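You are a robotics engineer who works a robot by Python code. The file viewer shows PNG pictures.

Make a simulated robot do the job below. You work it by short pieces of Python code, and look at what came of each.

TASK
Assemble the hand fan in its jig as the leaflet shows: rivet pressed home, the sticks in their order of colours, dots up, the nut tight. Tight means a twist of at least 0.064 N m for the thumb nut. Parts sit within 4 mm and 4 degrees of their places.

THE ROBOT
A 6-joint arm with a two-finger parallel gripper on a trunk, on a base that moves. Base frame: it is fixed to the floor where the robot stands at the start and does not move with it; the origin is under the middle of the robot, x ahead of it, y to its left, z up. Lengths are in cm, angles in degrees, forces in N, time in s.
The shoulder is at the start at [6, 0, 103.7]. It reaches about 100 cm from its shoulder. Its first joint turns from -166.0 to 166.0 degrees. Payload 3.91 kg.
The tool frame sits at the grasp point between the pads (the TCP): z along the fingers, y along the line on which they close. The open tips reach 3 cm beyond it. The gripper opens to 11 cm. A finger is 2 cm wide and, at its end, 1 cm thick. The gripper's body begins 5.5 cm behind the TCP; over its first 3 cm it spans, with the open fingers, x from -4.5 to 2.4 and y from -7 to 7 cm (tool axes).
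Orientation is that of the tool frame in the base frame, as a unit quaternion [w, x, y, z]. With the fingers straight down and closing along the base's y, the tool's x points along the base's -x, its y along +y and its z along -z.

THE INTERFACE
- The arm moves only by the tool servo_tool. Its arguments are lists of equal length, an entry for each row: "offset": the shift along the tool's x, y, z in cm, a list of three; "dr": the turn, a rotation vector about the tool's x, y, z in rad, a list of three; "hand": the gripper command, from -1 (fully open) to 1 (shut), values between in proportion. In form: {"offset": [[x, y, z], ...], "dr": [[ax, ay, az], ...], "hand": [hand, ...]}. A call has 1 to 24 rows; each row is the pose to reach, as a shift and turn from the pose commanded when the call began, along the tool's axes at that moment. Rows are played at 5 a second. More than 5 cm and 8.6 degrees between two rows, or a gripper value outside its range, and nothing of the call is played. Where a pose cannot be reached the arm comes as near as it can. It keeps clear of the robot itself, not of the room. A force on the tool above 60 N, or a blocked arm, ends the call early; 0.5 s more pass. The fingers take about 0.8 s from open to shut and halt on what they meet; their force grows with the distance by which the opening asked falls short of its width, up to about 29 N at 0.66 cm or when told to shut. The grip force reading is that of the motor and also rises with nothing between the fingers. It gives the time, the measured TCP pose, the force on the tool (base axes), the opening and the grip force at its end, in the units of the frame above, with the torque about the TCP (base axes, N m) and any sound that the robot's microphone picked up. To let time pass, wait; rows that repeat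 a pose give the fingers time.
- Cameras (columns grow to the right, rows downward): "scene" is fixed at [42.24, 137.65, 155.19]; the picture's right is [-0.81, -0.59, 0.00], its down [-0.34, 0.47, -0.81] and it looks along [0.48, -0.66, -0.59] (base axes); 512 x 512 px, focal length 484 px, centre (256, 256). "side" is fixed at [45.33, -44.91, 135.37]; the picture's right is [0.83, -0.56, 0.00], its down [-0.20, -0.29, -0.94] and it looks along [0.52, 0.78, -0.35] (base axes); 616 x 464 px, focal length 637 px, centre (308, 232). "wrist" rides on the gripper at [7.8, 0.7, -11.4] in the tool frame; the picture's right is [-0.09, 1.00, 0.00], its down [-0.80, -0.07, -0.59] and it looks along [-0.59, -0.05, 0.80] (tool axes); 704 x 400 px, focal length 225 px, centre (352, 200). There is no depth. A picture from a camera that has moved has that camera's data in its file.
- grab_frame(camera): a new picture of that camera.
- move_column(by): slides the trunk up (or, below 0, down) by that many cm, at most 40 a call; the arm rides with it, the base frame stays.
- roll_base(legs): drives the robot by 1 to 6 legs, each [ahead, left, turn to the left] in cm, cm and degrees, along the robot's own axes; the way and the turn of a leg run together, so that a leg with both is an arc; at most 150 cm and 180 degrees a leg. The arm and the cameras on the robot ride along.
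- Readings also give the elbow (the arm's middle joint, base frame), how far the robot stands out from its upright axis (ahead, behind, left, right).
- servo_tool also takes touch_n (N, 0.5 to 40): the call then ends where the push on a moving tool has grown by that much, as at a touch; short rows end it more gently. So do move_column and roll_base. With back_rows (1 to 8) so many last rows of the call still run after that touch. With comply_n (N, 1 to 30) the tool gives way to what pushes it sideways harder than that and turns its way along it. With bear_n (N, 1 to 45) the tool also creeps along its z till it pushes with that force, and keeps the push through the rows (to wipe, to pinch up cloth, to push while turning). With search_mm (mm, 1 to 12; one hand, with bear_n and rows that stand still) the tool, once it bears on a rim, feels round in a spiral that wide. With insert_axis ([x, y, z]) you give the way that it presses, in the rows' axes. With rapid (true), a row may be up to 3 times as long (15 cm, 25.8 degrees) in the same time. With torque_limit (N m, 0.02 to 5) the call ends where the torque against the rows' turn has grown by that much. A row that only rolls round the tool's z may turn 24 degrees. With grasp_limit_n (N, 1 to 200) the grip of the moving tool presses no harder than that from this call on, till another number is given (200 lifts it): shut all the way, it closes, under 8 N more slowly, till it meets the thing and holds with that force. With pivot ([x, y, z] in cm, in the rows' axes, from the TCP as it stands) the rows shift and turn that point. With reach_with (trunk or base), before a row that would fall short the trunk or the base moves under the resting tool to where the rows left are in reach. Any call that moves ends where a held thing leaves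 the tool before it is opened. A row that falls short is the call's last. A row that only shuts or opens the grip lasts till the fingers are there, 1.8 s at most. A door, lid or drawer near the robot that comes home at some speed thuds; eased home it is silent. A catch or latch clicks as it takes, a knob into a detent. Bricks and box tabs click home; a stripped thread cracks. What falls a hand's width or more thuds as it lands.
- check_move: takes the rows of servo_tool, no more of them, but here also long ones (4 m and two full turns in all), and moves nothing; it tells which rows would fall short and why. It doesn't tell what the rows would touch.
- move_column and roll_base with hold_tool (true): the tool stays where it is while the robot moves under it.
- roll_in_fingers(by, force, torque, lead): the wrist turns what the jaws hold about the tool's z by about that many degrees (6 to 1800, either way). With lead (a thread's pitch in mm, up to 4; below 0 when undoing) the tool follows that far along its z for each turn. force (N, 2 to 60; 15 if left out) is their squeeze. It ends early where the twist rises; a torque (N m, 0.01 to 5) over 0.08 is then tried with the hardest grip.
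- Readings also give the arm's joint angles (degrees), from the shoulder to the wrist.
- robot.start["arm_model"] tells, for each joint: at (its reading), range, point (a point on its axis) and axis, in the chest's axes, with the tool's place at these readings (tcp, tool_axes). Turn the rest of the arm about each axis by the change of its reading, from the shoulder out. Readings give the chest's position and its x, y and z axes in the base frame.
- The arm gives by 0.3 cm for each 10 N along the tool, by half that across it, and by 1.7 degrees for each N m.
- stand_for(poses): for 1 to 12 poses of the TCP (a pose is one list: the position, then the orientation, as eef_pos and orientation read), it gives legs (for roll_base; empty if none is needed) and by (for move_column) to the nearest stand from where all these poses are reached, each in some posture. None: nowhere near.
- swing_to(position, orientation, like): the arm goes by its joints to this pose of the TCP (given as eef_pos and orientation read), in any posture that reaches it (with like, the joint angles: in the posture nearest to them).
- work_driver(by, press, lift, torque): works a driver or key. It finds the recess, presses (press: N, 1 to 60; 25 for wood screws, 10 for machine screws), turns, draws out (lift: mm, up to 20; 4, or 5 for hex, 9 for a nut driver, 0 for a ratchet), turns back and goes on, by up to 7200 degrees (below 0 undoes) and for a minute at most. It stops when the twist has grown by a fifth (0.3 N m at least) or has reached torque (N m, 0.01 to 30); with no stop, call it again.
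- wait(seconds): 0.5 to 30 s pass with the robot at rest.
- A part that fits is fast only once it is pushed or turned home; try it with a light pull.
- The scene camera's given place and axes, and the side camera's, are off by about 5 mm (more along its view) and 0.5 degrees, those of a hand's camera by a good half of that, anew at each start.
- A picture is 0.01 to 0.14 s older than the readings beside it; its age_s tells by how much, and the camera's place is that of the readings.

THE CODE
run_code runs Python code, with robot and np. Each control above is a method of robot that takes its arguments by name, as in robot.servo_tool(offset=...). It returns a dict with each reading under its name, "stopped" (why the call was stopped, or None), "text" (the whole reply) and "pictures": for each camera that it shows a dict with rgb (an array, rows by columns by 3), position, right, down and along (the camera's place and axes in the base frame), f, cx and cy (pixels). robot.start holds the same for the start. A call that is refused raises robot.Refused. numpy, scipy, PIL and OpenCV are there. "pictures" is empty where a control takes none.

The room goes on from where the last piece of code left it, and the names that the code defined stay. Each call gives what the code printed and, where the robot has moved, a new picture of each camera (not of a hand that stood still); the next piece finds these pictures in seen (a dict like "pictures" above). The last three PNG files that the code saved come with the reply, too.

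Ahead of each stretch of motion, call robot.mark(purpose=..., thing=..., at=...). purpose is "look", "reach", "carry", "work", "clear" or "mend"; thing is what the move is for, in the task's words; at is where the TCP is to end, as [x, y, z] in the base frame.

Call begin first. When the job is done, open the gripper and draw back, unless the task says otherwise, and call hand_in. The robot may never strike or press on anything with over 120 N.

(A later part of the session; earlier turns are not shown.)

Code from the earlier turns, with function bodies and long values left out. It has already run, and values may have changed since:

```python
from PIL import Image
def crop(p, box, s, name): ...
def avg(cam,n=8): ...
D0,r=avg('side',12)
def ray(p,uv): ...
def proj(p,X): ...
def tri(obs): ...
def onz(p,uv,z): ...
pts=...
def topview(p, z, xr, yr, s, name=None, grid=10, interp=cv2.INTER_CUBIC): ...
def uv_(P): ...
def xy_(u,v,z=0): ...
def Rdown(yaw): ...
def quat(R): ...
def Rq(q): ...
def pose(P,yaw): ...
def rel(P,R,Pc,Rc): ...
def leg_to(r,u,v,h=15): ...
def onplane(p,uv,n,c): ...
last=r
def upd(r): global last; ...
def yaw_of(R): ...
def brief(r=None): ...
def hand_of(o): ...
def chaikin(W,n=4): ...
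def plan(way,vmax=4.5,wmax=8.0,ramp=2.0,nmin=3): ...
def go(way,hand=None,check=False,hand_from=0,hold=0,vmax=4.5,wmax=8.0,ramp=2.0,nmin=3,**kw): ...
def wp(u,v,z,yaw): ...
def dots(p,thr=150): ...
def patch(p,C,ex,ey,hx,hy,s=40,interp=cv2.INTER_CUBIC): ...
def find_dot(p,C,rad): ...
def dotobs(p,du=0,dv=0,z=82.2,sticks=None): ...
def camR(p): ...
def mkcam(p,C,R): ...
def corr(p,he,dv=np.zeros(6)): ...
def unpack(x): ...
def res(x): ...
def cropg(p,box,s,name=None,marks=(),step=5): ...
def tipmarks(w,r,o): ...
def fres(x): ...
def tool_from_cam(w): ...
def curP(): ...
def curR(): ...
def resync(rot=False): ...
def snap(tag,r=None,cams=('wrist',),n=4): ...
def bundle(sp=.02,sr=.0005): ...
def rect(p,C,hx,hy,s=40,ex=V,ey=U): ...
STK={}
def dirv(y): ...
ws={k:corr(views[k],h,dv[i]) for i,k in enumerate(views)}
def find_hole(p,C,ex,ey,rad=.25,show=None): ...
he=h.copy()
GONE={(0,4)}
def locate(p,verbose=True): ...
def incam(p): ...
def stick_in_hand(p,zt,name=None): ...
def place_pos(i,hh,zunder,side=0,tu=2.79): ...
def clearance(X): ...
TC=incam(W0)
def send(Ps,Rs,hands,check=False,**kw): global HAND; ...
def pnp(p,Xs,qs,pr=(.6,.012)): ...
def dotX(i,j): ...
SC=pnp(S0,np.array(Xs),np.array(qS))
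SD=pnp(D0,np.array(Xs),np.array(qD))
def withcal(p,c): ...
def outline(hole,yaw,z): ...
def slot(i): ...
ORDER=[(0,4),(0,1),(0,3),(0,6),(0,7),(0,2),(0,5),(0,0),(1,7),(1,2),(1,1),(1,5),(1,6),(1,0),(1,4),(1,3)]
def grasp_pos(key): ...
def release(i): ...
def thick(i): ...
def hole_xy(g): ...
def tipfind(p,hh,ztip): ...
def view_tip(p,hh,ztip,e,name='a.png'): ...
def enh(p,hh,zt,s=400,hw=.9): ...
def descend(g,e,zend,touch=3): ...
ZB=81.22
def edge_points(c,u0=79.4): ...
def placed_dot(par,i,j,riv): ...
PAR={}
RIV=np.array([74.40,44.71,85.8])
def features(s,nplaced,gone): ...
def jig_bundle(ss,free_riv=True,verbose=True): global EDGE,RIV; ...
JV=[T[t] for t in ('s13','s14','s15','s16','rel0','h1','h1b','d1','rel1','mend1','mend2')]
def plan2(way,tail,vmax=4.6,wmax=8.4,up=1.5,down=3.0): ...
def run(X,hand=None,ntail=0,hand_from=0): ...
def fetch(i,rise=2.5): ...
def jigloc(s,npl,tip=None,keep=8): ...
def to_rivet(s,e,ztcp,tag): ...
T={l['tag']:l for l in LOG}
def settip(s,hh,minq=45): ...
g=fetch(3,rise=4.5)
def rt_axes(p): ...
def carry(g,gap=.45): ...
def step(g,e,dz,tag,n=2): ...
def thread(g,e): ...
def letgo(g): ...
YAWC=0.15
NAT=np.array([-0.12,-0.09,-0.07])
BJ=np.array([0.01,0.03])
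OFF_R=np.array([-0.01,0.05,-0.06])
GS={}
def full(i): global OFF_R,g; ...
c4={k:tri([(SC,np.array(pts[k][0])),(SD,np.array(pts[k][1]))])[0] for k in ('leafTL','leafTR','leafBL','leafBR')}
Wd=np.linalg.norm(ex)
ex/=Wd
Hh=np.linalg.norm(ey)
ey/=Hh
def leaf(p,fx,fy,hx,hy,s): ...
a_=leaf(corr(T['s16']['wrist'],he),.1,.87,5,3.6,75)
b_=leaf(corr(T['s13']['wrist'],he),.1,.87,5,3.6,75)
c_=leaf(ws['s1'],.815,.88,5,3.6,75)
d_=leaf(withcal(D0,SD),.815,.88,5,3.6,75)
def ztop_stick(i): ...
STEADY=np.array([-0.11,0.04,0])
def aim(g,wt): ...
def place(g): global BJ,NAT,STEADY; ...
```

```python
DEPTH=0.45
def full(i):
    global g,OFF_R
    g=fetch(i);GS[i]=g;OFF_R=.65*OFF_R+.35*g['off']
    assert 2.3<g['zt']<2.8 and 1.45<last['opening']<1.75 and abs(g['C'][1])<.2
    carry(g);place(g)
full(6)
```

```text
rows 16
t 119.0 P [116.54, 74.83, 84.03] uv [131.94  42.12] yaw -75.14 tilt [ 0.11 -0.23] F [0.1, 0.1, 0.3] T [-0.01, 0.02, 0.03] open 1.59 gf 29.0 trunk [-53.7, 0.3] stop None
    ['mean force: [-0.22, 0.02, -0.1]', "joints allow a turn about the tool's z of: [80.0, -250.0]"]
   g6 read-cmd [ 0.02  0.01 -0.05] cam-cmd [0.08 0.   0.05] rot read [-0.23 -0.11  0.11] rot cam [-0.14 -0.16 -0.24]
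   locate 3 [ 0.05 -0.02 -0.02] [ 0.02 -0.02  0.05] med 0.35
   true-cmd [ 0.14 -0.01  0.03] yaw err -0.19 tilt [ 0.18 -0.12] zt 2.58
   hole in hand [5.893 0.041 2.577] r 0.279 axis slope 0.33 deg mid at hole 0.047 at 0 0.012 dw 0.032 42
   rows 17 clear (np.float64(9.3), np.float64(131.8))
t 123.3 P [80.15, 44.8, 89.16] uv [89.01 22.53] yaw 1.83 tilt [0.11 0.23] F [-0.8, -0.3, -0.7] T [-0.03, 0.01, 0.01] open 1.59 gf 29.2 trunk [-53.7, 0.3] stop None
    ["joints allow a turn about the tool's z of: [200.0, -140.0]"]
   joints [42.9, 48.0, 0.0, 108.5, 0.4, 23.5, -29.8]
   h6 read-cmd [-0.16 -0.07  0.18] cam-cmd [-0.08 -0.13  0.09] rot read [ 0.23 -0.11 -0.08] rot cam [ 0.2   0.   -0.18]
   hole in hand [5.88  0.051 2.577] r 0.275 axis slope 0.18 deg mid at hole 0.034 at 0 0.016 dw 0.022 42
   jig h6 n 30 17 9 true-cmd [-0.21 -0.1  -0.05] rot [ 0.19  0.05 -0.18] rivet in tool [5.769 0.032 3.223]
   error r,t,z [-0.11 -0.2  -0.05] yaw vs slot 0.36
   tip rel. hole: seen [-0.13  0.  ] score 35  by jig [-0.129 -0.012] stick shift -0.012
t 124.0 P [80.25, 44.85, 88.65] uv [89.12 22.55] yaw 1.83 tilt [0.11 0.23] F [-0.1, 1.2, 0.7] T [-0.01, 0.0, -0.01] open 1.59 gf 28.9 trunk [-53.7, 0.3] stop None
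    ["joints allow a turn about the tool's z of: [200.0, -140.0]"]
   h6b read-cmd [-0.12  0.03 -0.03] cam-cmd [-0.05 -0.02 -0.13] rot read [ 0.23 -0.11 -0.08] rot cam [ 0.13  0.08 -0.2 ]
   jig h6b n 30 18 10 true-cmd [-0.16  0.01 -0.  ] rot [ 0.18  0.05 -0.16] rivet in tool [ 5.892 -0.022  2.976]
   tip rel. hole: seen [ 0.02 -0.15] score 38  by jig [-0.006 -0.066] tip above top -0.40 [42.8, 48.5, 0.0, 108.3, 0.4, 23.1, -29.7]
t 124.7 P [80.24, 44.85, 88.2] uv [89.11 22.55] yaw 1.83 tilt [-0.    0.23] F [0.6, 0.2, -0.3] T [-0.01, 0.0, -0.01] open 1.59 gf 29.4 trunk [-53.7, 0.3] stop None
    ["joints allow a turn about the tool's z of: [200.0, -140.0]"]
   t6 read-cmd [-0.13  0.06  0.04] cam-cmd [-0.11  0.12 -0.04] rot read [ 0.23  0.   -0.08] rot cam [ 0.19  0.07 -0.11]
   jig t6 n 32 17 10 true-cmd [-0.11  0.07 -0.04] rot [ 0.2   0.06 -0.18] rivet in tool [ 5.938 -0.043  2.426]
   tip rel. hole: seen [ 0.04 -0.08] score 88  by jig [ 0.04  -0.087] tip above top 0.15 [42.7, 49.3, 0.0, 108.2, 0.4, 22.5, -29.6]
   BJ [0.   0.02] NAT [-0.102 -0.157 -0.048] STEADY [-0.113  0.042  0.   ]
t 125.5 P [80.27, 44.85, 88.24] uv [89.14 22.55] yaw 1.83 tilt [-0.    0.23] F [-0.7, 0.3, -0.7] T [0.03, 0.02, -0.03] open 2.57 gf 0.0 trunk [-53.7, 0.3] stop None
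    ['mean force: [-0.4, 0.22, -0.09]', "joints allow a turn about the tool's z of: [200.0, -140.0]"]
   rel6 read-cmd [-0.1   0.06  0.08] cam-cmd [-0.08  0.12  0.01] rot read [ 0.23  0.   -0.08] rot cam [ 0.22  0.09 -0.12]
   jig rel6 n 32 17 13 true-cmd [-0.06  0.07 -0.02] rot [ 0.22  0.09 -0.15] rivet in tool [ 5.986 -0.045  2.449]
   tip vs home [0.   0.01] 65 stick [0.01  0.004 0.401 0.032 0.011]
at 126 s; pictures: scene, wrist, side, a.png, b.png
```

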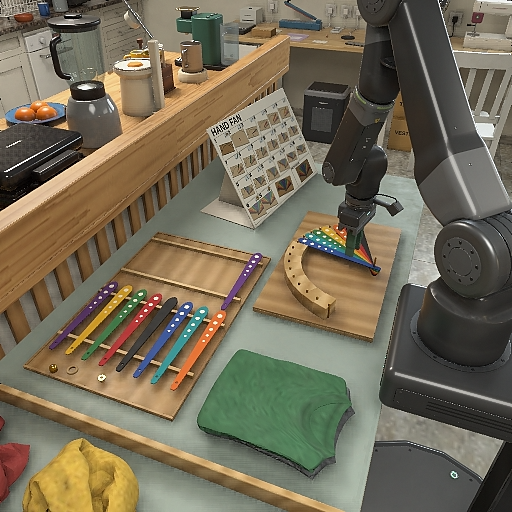

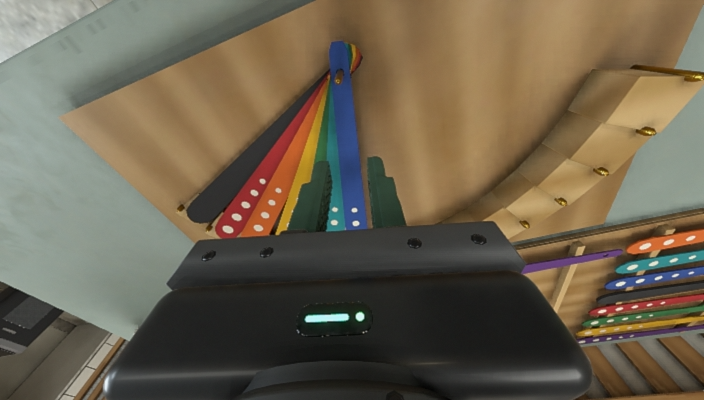

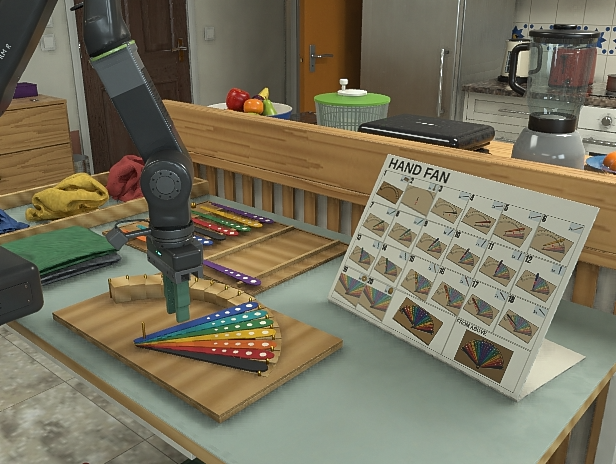

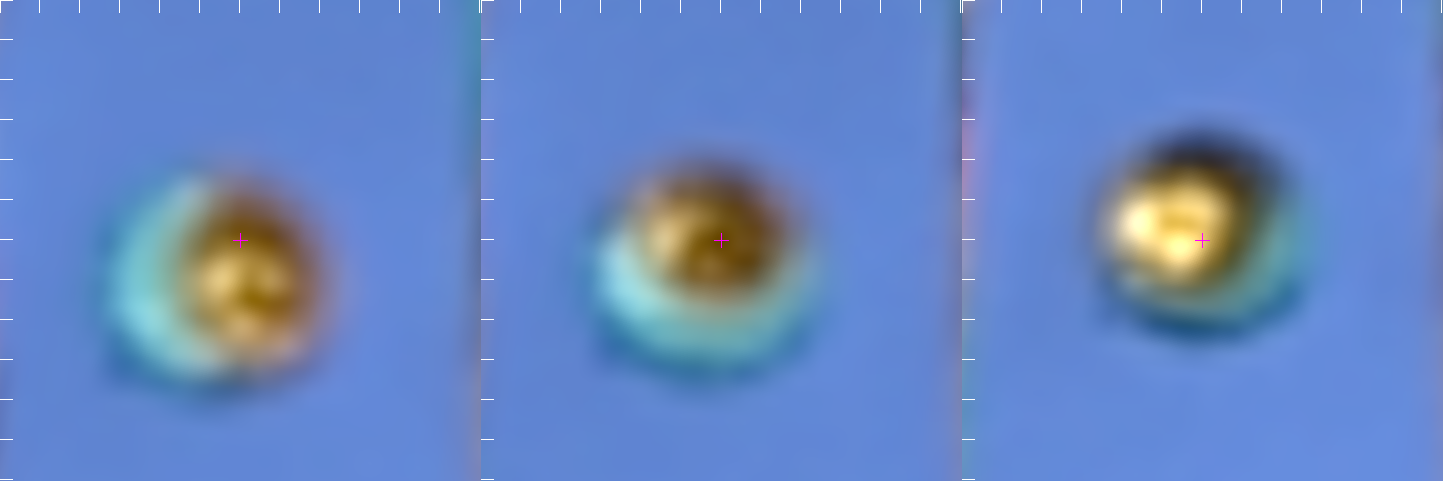

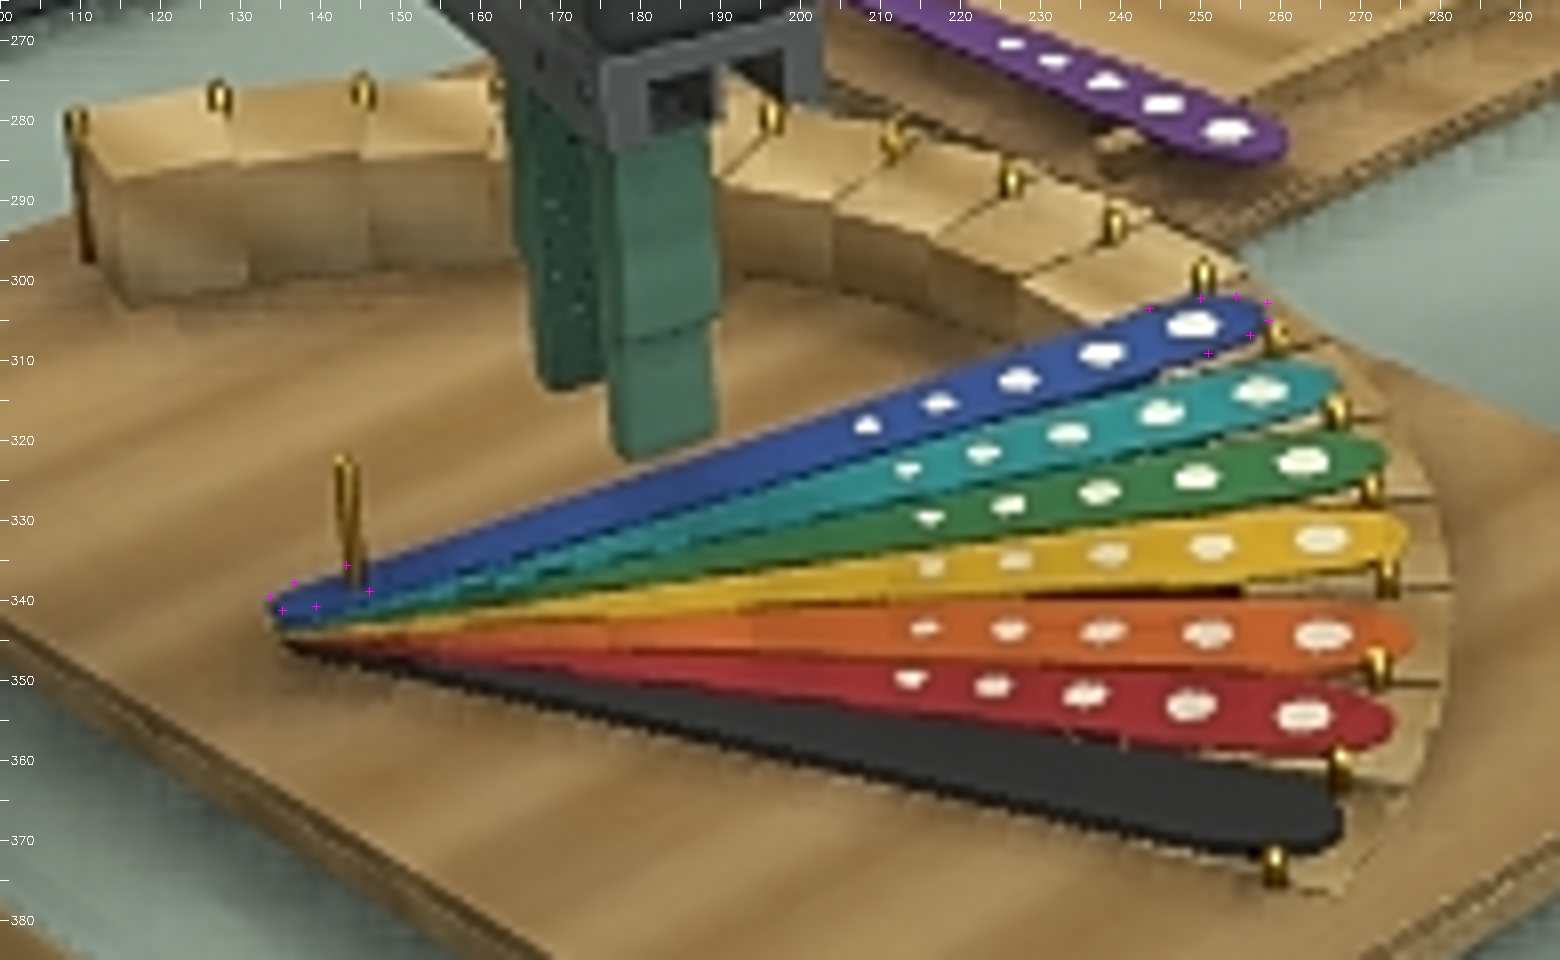

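```python
import inspect
def carry(g,gap=.45):
    i=g['i'];hh=hole_xy(g);sl=np.degrees(hh[1]/6.5);y1=slot(i)+YAWC+sl
    R=Rdown(y1-YAWC);hp=RIV+R@np.r_[BJ-hh,0];hp[2]=RIV[2]+g['zt']+.2+gap
    robot.mark(purpose='carry',thing=STK[ORDER[i]]['col']+' stick',at=[float(hp[0]),float(hp[1]),float(hp[2]-.75)])
    r_,t_=rt_axes(hp);hp=hp-STEADY-[0,0,NAT[2]]
    p=curP();y0=yaw_of(curR());d=hp-p;d[2]=0;d/=np.linalg.norm(d);dy=y1-y0
    way=[[p[0],p[1],p[2]+3,y0],list((p+d*1.5)[:2])+[92,y0+.03*dy],list((hp-d*3)[:2])+[93.2,y1-.05*dy],[hp[0],hp[1],hp[2]+2.6,y1],list(hp)+[y1]]
    X=plan2(way,[.6,.35,.18]);cl=clearance(X);print('   rows',len(X),'clear',cl);assert cl[0]>2.5 and cl[1]<146
    run(X,ntail=3);brief();print('   joints',last['joint angles'])
    s=snap('h%d'%i,n=10);g['h']=g['last']=s;g['hh']=hh
    _,sl,mid=stick_in_hand(s['wrist'],g['zt'])
    g['shift']=mid-g['mid']
    jigloc(s,i);g['ztip']=ztip=s['riv_tool'][2];o=s['true'][0]-curP()
    g['nat']=np.array([o@r_,o@t_,o[2]]);print('   error r,t,z',g['nat'].round(2),'yaw vs slot %.2f'%(yaw_of(s['true'][1])-slot(i)))
    e,q=tipfind(s['wrist'],hh,ztip);g['e']=s['riv_tool'][:2]-hh;print('   tip rel. hole: seen',e,'score %.0f'%q,' by jig',g['e'].round(3),'stick shift %.3f'%g['shift'])
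    g['ims']=[enh(s['wrist'],hh,ztip,400,.6)];Image.fromarray(g['ims'][0]).save('a.png')
def place(g):
    global NAT,BJ,STEADY
    i=g['i'];assert np.abs(g['e']).max()<.45 and abs(g['shift'])<.05 and g['ztip']-g['zt']-.2>.1
    NAT=.6*NAT+.4*g['nat']
    step(g,aim(g,.85),max(0.05,g['ztip']-g['zt']-.2-.15),'h%db'%i)
    if np.linalg.norm(g['e']+BJ)>.12:
        step(g,aim(g,.5),0.03,'h%dc'%i,n=1)
        assert np.linalg.norm(g['e']+BJ)<.11
    thread(g,aim(g,.6))
    e,q=g['seen']
    if q>45 and np.linalg.norm(e-g['e']-BJ)<.07: BJ=.5*BJ+.5*(e-g['e'])
    STEADY=.5*STEADY+.5*(g['last']['true'][0]-curP())*[1,1,0]
    print('   BJ',BJ,'NAT',NAT,'STEADY',STEADY)
    letgo(g)
YAWC=0.05
full(7)
```

```text
rows 15
t 130.4 P [97.4, 69.74, 84.11] uv [112.13  42.15] yaw -74.89 tilt [0. 0.] F [0.4, 0.8, 0.7] T [-0.01, -0.01, 0.01] open 1.57 gf 28.4 trunk [-53.7, 0.3] stop None
    ['mean force: [0.27, -0.02, -0.17]', "joints allow a turn about the tool's z of: [80.0, -250.0]"]
   g7 read-cmd [-0.08 -0.08  0.04] cam-cmd [-0.13  0.12 -0.04] rot read [0.   0.   0.31] rot cam [ 0.2   0.02 -0.09]
   true-cmd [-0.13  0.12 -0.04] yaw err -0.09 tilt [-0.02  0.2 ] zt 2.50
   hole in hand [ 5.82  -0.038  2.498] r 0.284 axis slope -0.46 deg mid at hole -0.038 at 0 0.008 dw 0.028 42
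   rows 17 clear (np.float64(8.5), np.float64(112.2))
t 134.7 P [80.13, 45.68, 89.07] uv [89.22 23.38] yaw 10.10 tilt [-0.11 -0.01] F [0.5, 0.3, 0.2] T [-0.01, 0.02, 0.03] open 1.57 gf 29.1 trunk [-53.7, 0.3] stop None
    ["joints allow a turn about the tool's z of: [210.0, -130.0]"]
   joints [41.7, 47.8, 0.0, 109.3, 0.0, 22.9, -36.5]
   h7 read-cmd [-0.03  0.01  0.17] cam-cmd [-0.04 -0.11 -0.02] rot read [-0.01  0.11  0.01] rot cam [-0.01  0.12 -0.11]
   hole in hand [ 5.831 -0.026  2.498] r 0.297 axis slope -0.00 deg mid at hole -0.025 at 0 -0.025 dw 0.025 42
   jig h7 n 20 14 19 true-cmd [-0.06 -0.08  0.02] rot [ 0.07  0.18 -0.11] rivet in tool [5.847 0.059 3.231]
   error r,t,z [-0.   -0.1   0.02] yaw vs slot -0.40
   tip rel. hole: seen [0.02 0.07] score 57  by jig [0.022 0.097] stick shift 0.013
t 135.4 P [80.09, 45.63, 88.63] uv [89.17 23.35] yaw 10.10 tilt [-0.11 -0.01] F [0.0, 0.7, -0.2] T [0.02, 0.04, -0.02] open 1.57 gf 29.5 trunk [-53.7, 0.3] stop None
    ["joints allow a turn about the tool's z of: [210.0, -130.0]"]
   h7b read-cmd [-0.07 -0.05  0.11] cam-cmd [-0.06 -0.01  0.03] rot read [-0.01  0.11  0.01] rot cam [ 0.13  0.18 -0.17]
   jig h7b n 20 14 19 true-cmd [-0.11  0.02  0.01] rot [ 0.1   0.27 -0.11] rivet in tool [ 5.817 -0.057  2.85 ]
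   tip rel. hole: seen [-0.01 -0.05] score 35  by jig [-0.008 -0.018] tip above top -0.35 [41.6, 48.5, 0.0, 109.4, 0.0, 22.2, -36.4]
t 136.2 P [80.02, 45.71, 88.11] uv [89.12 23.44] yaw 10.10 tilt [0. 0.] F [-0.2, 1.0, -0.5] T [0.0, 0.01, -0.01] open 1.57 gf 29.0 trunk [-53.7, 0.3] stop None
    ["joints allow a turn about the tool's z of: [210.0, -130.0]"]
   t7 read-cmd [-0.15  0.04  0.06] cam-cmd [-0.13 -0.04 -0.04] rot read [0.   0.   0.01] rot cam [ 0.05  0.21 -0.2 ]
   jig t7 n 20 14 18 true-cmd [-0.09 -0.   -0.07] rot [ 0.06  0.19 -0.1 ] rivet in tool [ 5.846 -0.013  2.293]
   tip rel. hole: seen [0.02 0.04] score 103  by jig [0.021 0.025] tip above top 0.20 [41.7, 49.3, 0.0, 109.3, 0.0, 21.4, -36.5]
   BJ [-0.001  0.017] NAT [-0.062 -0.134 -0.022] STEADY [-0.1    0.019  0.   ]
t 137.2 P [80.05, 45.71, 88.14] uv [89.15 23.43] yaw 10.10 tilt [-0.11 -0.01] F [-0.1, 0.2, 1.0] T [-0.02, 0.0, 0.0] open 2.57 gf 0.0 trunk [-53.7, 0.3] stop None
    ['mean force: [-0.03, -0.12, -0.04]', "joints allow a turn about the tool's z of: [210.0, -130.0]"]
   rel7 read-cmd [-0.12  0.04  0.09] cam-cmd [-0.1  -0.05 -0.01] rot read [-0.01  0.11  0.01] rot cam [ 0.1   0.26 -0.21]
   jig rel7 n 20 14 17 true-cmd [-0.1  -0.03 -0.05] rot [ 0.12  0.23 -0.14] rivet in tool [ 5.831 -0.     2.308]
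   tip vs home [0. 0.] 66 stick [ 0.016  0.004 -0.233  0.038  0.01 ]
at 137 s; pictures: scene, wrist, side, a.png, b.png
```

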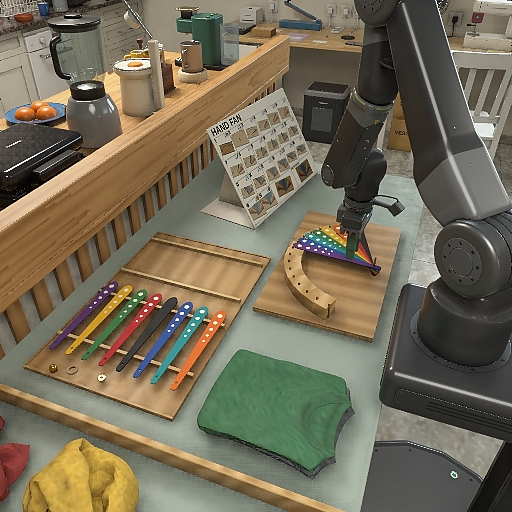

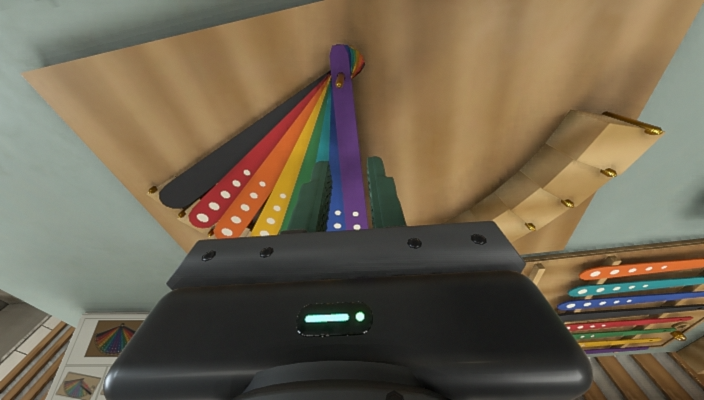

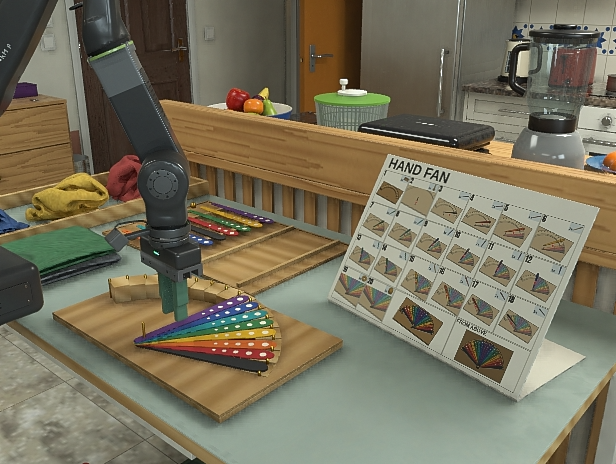

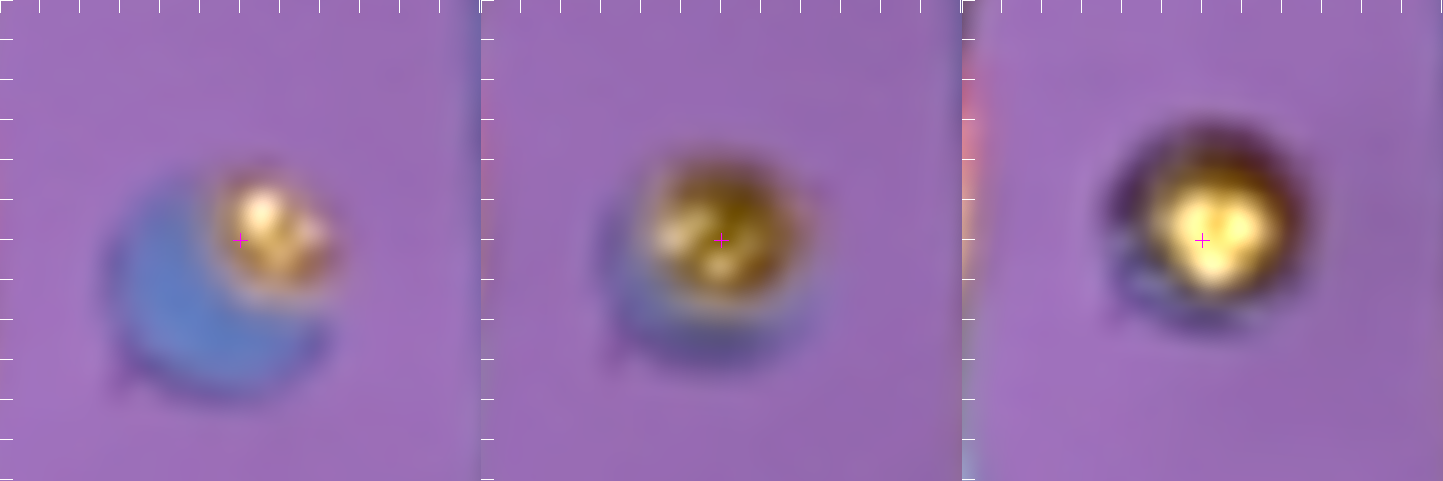

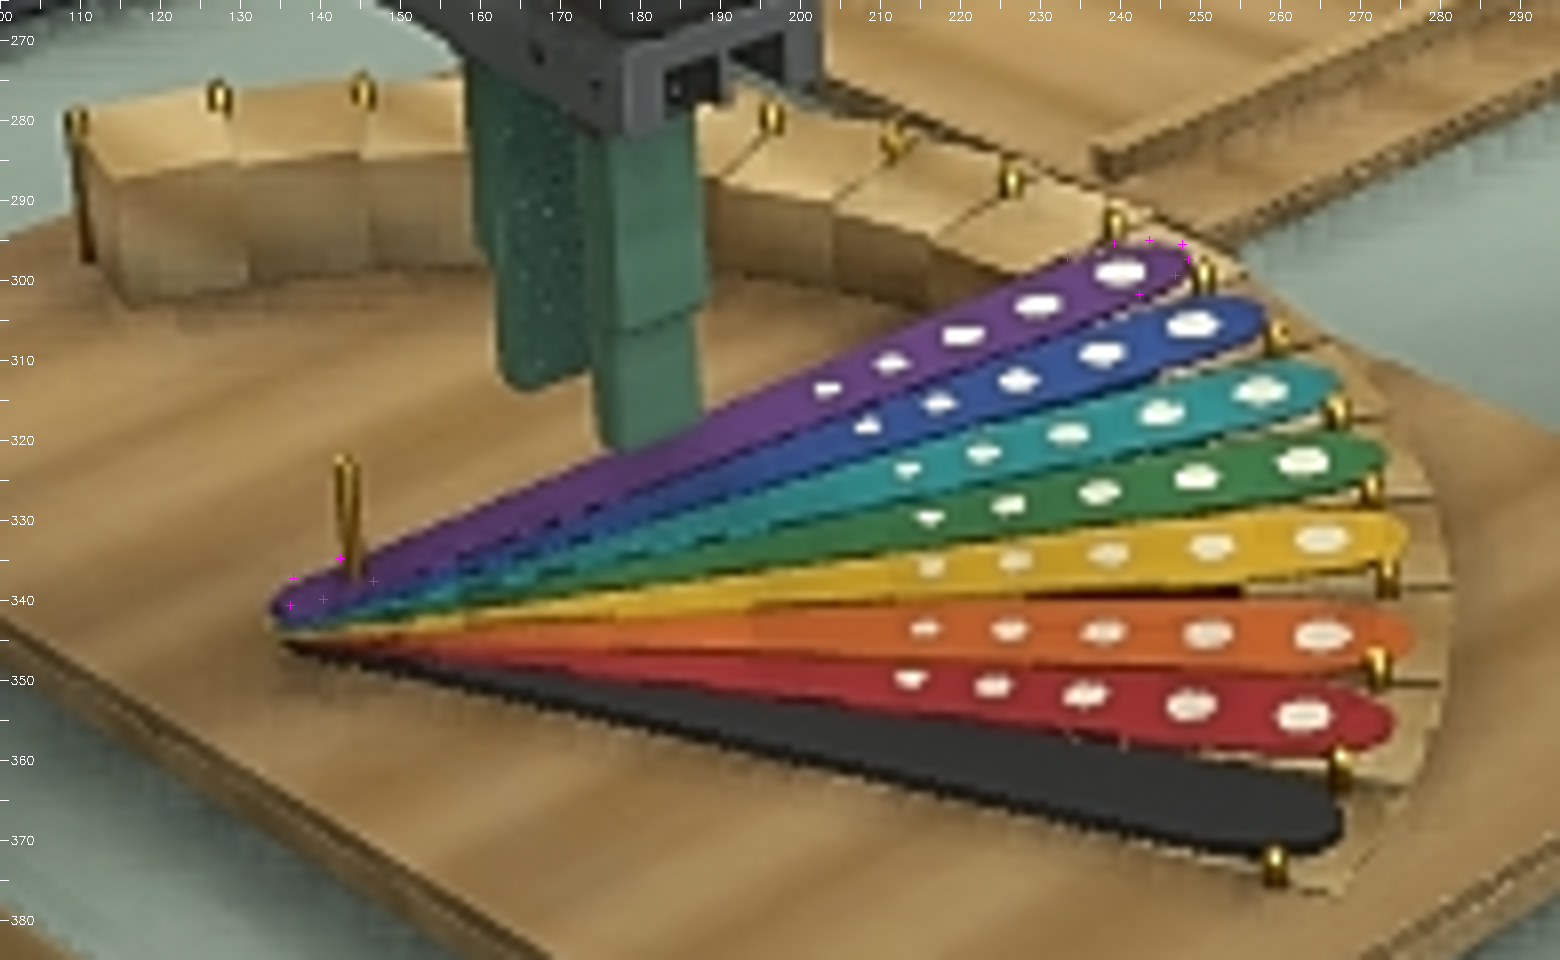

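```python
YAWC=0.1
full(8)
```

```text
rows 20
t 143.1 P [118.18, 99.52, 84.09] uv [139.91  65.54] yaw -74.89 tilt [-0.18  0.14] F [-0.7, 0.1, 1.1] T [-0.02, -0.02, 0.01] open 1.58 gf 29.2 trunk [-53.7, 0.3] stop None
    ['mean force: [0.01, 0.03, 0.02]', "joints allow a turn about the tool's z of: [60.0, -270.0]"]
   g8 read-cmd [-0.11  0.04 -0.  ] cam-cmd [-0.26  0.05  0.05] rot read [0.14 0.18 0.4 ] rot cam [0.03 0.26 0.12]
   locate 15 [ 0.27 -0.02 -0.05] [ 0.04 -0.05 -0.02] med 0.27
   true-cmd [ 0.02  0.04 -0.01] yaw err 0.10 tilt [-0.22  0.08] zt 2.54
   hole in hand [5.802 0.032 2.545] r 0.284 axis slope 0.30 deg mid at hole 0.041 at 0 0.011 dw 0.023 42
   rows 21 clear (np.float64(13.8), np.float64(139.9))
t 148.5 P [79.7, 46.55, 88.9] uv [89.03 24.34] yaw 19.92 tilt [0. 0.] F [-0.3, 0.5, 0.0] T [0.03, 0.01, 0.02] open 1.58 gf 28.9 trunk [-53.7, 0.3] stop None
    ["joints allow a turn about the tool's z of: [210.0, -120.0]"]
   joints [40.8, 47.7, 0.0, 110.8, 0.1, 21.5, -45.5]
   h8 read-cmd [-0.2  -0.01 -0.02] cam-cmd [-0.24 -0.11 -0.09] rot read [0.   0.   0.12] rot cam [ 0.01  0.01 -0.01]
   hole in hand [5.797 0.059 2.545] r 0.269 axis slope 0.15 deg mid at hole 0.025 at 0 0.010 dw 0.016 41
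   jig h8 n 6 0 23 true-cmd [-0.15 -0.11 -0.17] rot [0.04 0.03 0.02] rivet in tool [5.713 0.136 3.044]
   error r,t,z [-0.06 -0.18 -0.17] yaw vs slot 0.44
   tip rel. hole: seen [-0.05  0.04] score 51  by jig [-0.093  0.1  ] stick shift -0.016
t 149.1 P [79.87, 46.51, 88.96] uv [89.19 24.25] yaw 19.92 tilt [0. 0.] F [0.5, -0.3, 0.0] T [-0.01, 0.01, 0.01] open 1.58 gf 28.9 trunk [-53.7, 0.3] stop None
    ["joints allow a turn about the tool's z of: [210.0, -130.0]"]
   h8b read-cmd [-0.03 -0.08  0.19] cam-cmd [-0.06 -0.03 -0.04] rot read [0.   0.   0.12] rot cam [-0.05 -0.01 -0.  ]
   jig h8b n 6 0 22 true-cmd [-0.1  -0.06 -0.04] rot [0.05 0.03 0.01] rivet in tool [5.791 0.073 3.031]
   tip rel. hole: seen [ 0.02 -0.02] score 38  by jig [-0.015  0.036] tip above top -0.49 [40.6, 47.8, 0.0, 110.7, 0.1, 21.4, -45.3]
t 150.0 P [79.75, 46.57, 88.19] uv [89.09 24.34] yaw 19.92 tilt [0. 0.] F [0.3, -0.3, -1.2] T [-0.01, 0.03, 0.02] open 1.58 gf 28.8 trunk [-53.7, 0.3] stop None
    ["joints allow a turn about the tool's z of: [210.0, -130.0]", 'heard: pop']
   t8 read-cmd [-0.15 -0.03  0.02] cam-cmd [-0.12 -0.04 -0.07] rot read [0.   0.   0.12] rot cam [0.01 0.07 0.  ]
   jig t8 n 6 0 21 true-cmd [-0.17 -0.01 -0.15] rot [0.04 0.1  0.03] rivet in tool [ 5.74  -0.003  2.321]
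   tip rel. hole: seen [-0.07 -0.04] score 100  by jig [-0.067 -0.04 ] tip above top 0.22 [40.6, 48.9, 0.0, 110.7, 0.1, 20.3, -45.4]
Traceback (most recent call last):
  File "code64", line 2, in <module>
    full(8)
    ~~~~^^^
  File "code62", line 7, in full
    carry(g);place(g)
             ~~~~~^^^
  File "code63", line 27, in place
    thread(g,aim(g,.6))
    ~~~~~~^^^^^^^^^^^^^
  File "code57", line 4, in thread
    assert 'heard' not in last['text']
           ^^^^^^^^^^^^^^^^^^^^^^^^^^^
AssertionError
at 150 s; pictures: scene, wrist, side, a.png
```

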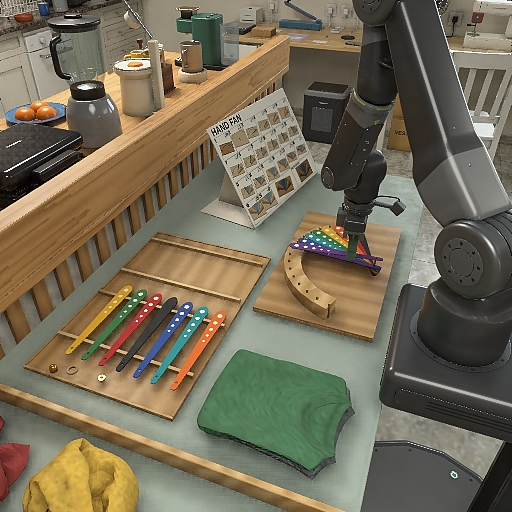

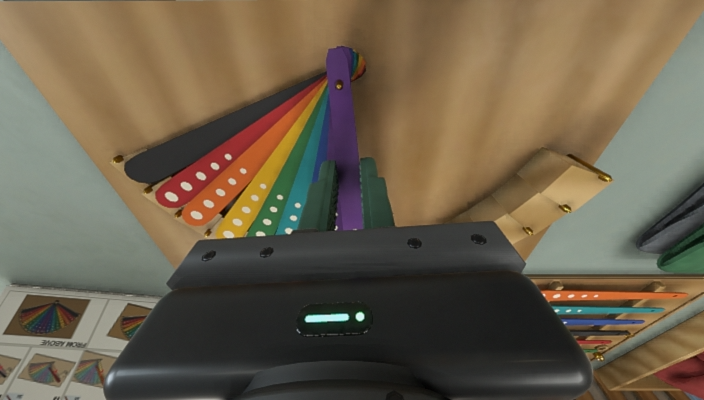

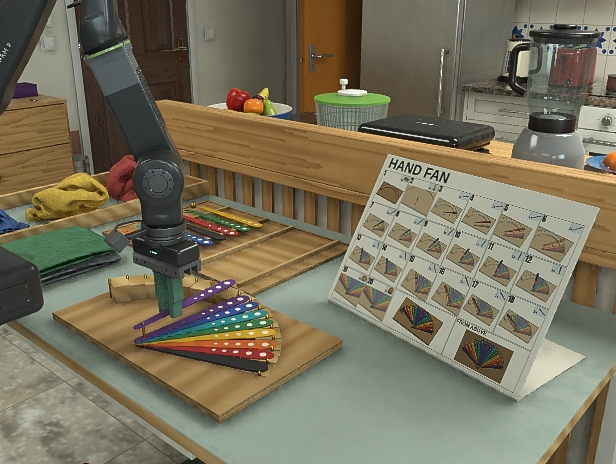

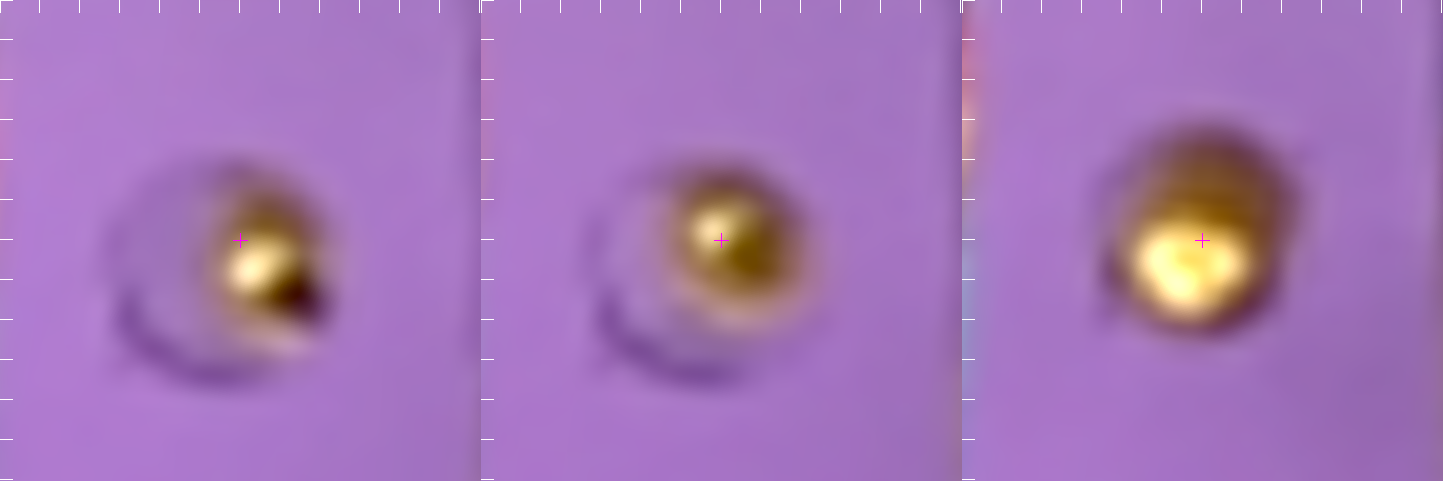

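```python
letgo(g)
a=g['rel'];e,q=tipfind(a['wrist'],a['riv_tool'][:2],a['riv_tool'][2]);a['f']['tip']=None
assert q>45 and np.linalg.norm(e)<.15
def to_rivet(s,e,ztcp,tag):
    p0=curP();R=curR();yw=yaw_of(R);rt=s['riv_tool'][:2]+e+[0,.04]
    tgt=p0+R@np.r_[rt,0]+[0,0,ztcp-s['true'][0][2]]
    robot.mark(purpose='mend',thing='rivet',at=tgt.tolist())
    go([list(tgt)+[yw]],vmax=1.6,ramp=2.5,hand=hand_of(1.6));brief()
    m=snap(tag,n=6);jigloc(m,len(GONE))
    cropg(m['wrist'],(320,140,380,215),13,'a.png',marks=[proj(TC,[0,-.04,zz]) for zz in (m['riv_tool'][2],2,3,3.6)]);
    return m
m=to_rivet(a,e,86.95,'mend4')
```

```text
t 150.8 P [79.79, 46.55, 88.22] uv [89.12 24.31] yaw 19.92 tilt [-0.13  0.09] F [-0.1, -0.3, 1.0] T [-0.02, 0.0, -0.02] open 2.59 gf 0.1 trunk [-53.7, 0.3] stop None
    ['mean force: [-0.33, -0.37, 0.0]', "joints allow a turn about the tool's z of: [210.0, -130.0]"]
   rel8 read-cmd [-0.11 -0.05  0.05] cam-cmd [-0.09 -0.03 -0.04] rot read [0.09 0.13 0.12] rot cam [0.07 0.12 0.01]
   jig rel8 n 6 0 22 true-cmd [-0.14 -0.02 -0.11] rot [0.09 0.14 0.01] rivet in tool [5.767 0.018 2.357]
   tip vs home [-0.01  0.01] 86 stick [ 0.009  0.006  0.225  0.006 -0.003]
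t 152.6 P [74.31, 44.85, 87.16] uv [83.39 24.09] yaw 20.04 tilt [-0.02  0.11] F [-0.1, 0.5, -0.3] T [0.02, 0.0, 0.01] open 1.59 gf 0.0 trunk [-53.7, 0.3] stop None
    ["joints allow a turn about the tool's z of: [220.0, -120.0]"]
   mend4 read-cmd [-0.15  0.14  0.1 ] cam-cmd [-0.2  -0.02 -0.07] rot read [0.11 0.02 0.23] rot cam [0.2 0.2 0. ]
   jig mend4 n 2 41 5 true-cmd [ 0.07 -0.02 -0.23] rot [0.33 0.24 0.13] rivet in tool [0.208 0.013 1.13 ]
at 153 s; pictures: scene, wrist, side, b.png, a.png
```

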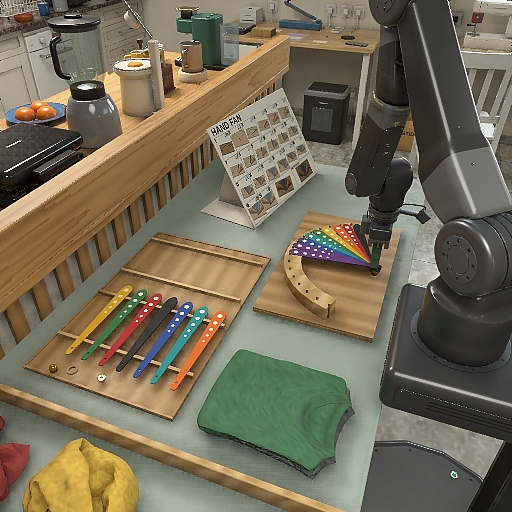

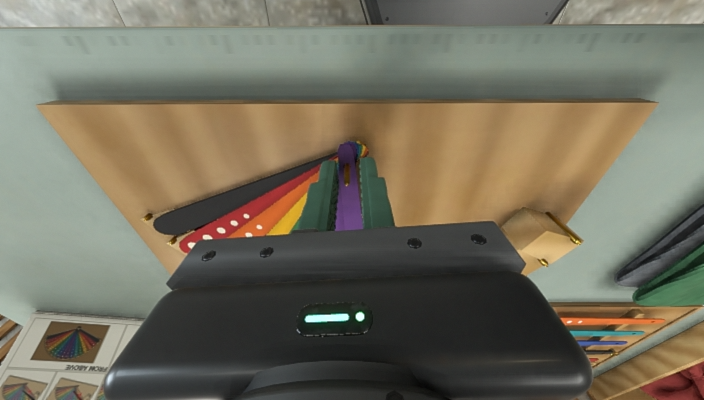

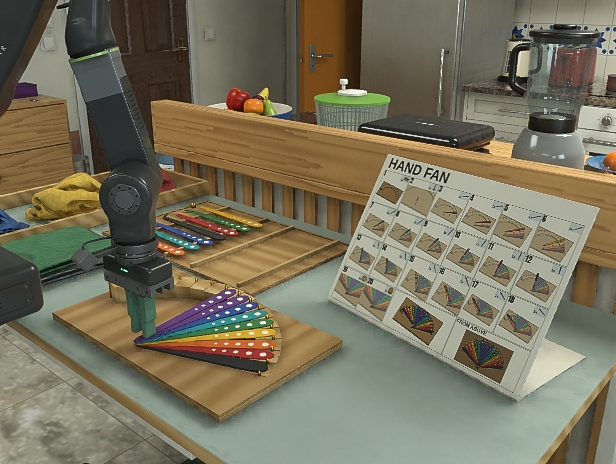

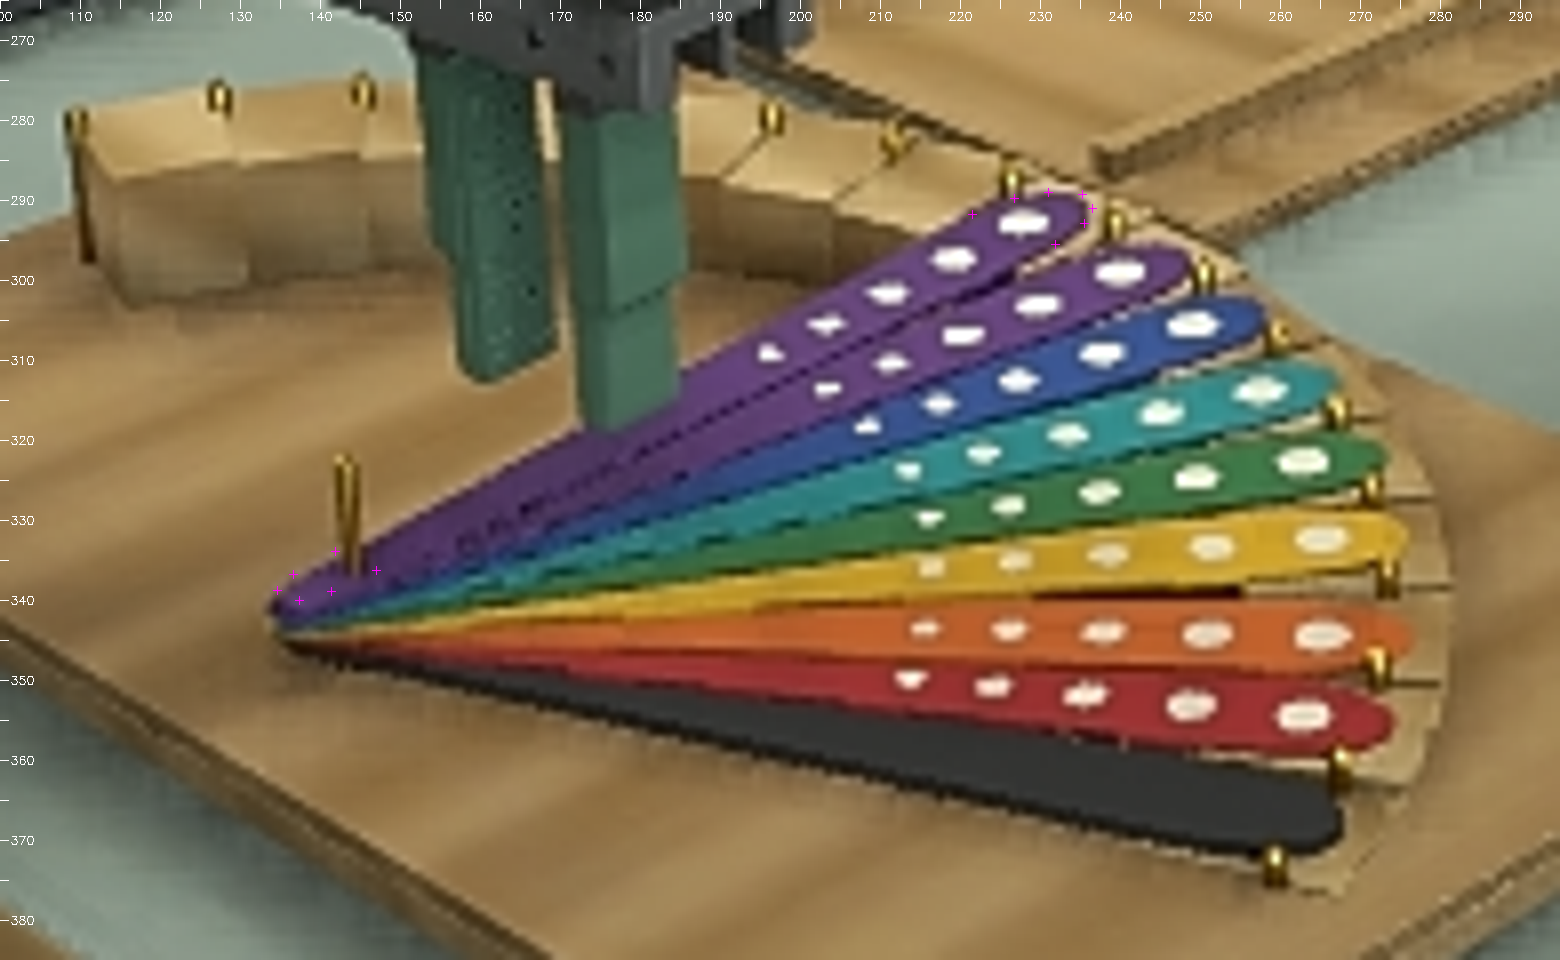

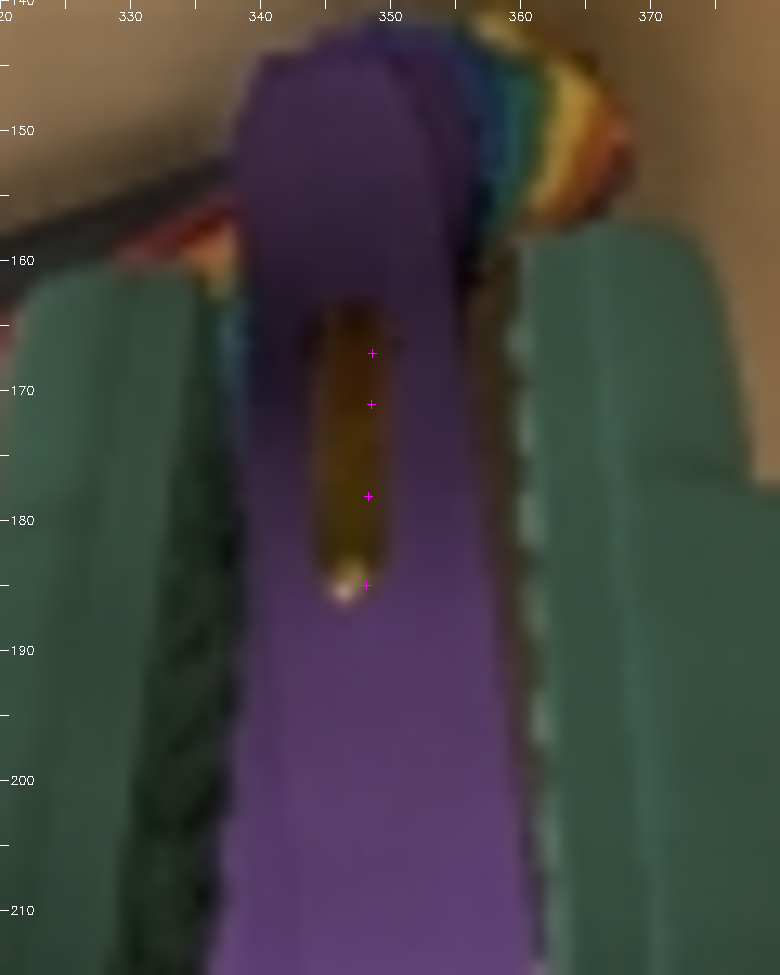

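```python
JV.pop()
p0=curP()+curR()@np.array([0,-0.1,0]);R=curR()
send([p0,p0],[R,R],[hand_of(.9)]*2);brief()
m=snap('mend5',n=6)
cropg(m['wrist'],(320,140,380,215),13,'a.png',marks=[proj(TC,[0,-.04,zz]) for zz in (1.15,2,3,3.6)]);
```

```text
t 153.4 P [74.33, 44.78, 87.17] uv [83.39 24.02] yaw 20.04 tilt [ 0.38 -0.17] F [-0.4, 0.4, 0.3] T [-0.03, -0.01, 0.0] open 0.95 gf 0.0 trunk [-53.7, 0.3] stop None
    ["joints allow a turn about the tool's z of: [220.0, -120.0]"]
   mend5 read-cmd [-0.16  0.16  0.11] cam-cmd [-0.06 -0.   -0.02] rot read [-0.17 -0.38  0.23] rot cam [-0.21 -0.12 -0.03]
at 153 s; pictures: scene, wrist, side, a.png
```

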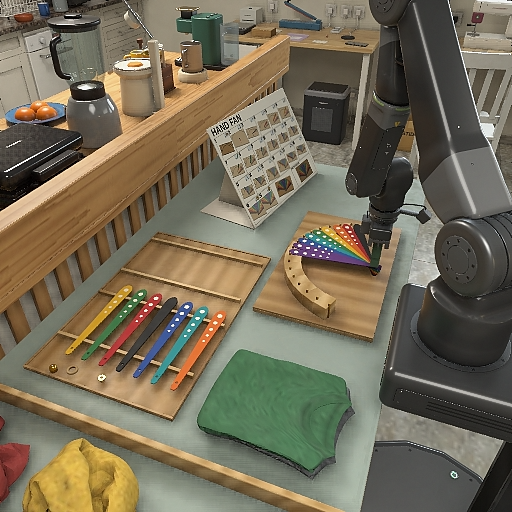

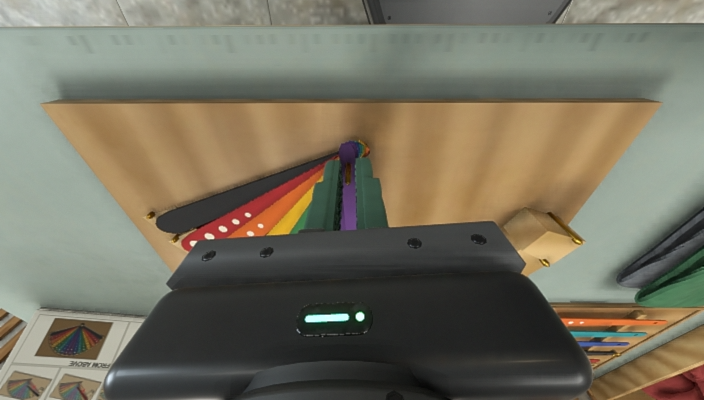

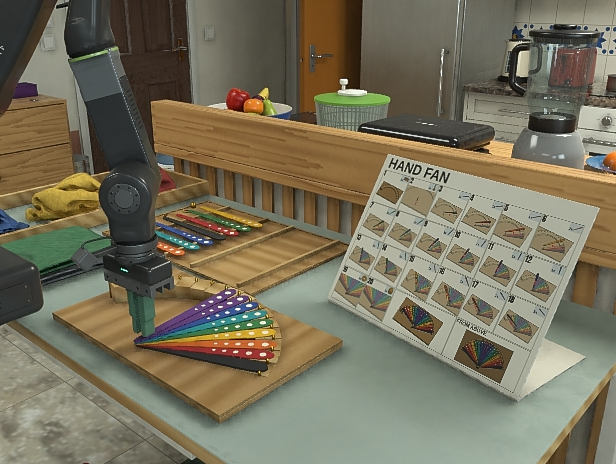

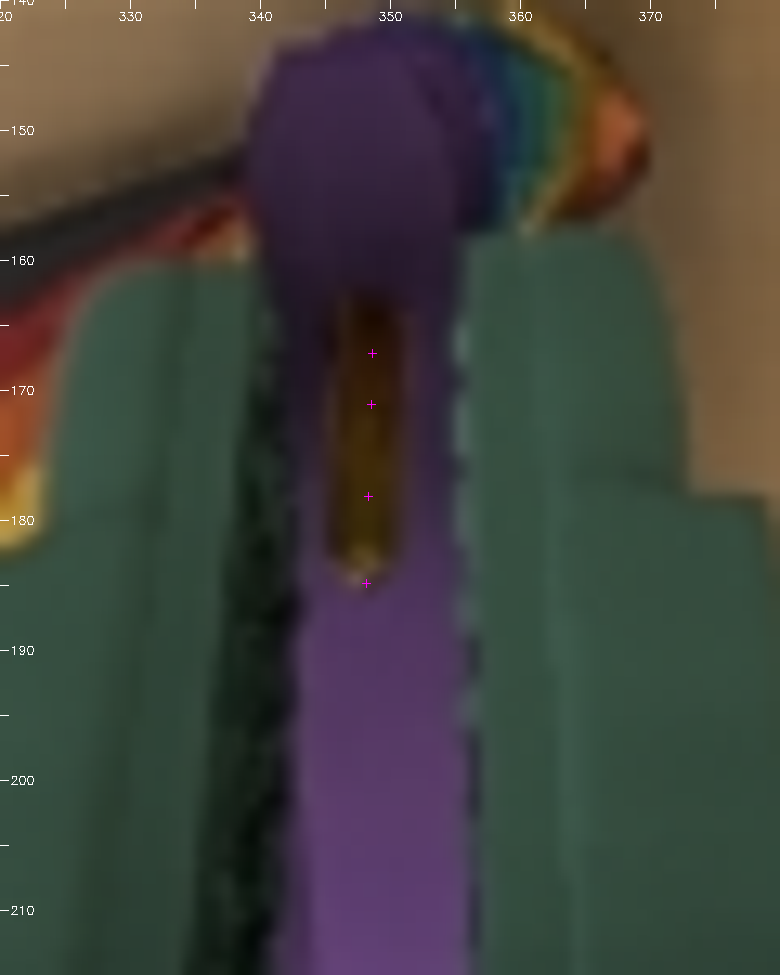

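```python
p0=curP();R=curR()
send([p0],[R],[1]);brief()
Ps=[p0-[0,0,d] for d in (.15,.3,.42)]
send(Ps,[R]*3,[1]*3);brief()
```

```text
t 154.0 P [74.31, 44.68, 87.01] uv [83.34 23.92] yaw 20.04 tilt [ 0.25 -0.07] F [0.0, -1.5, 0.2] T [0.0, 0.01, 0.02] open 0.29 gf 28.6 trunk [-53.7, 0.3] stop None
    ['mean force: [0.07, -0.19, -0.17]', "joints allow a turn about the tool's z of: [220.0, -120.0]", 'heard: snap']
t 154.8 P [74.3, 44.67, 87.01] uv [83.33 23.92] yaw 20.15 tilt [ 0.27 -0.19] F [2.9, 1.5, 11.3] T [0.09, -0.06, 0.03] open 0.31 gf 29.3 trunk [-53.7, 0.3] stop None
    ["joints allow a turn about the tool's z of: [220.0, -120.0]"]
at 155 s; pictures: scene, wrist, side
```

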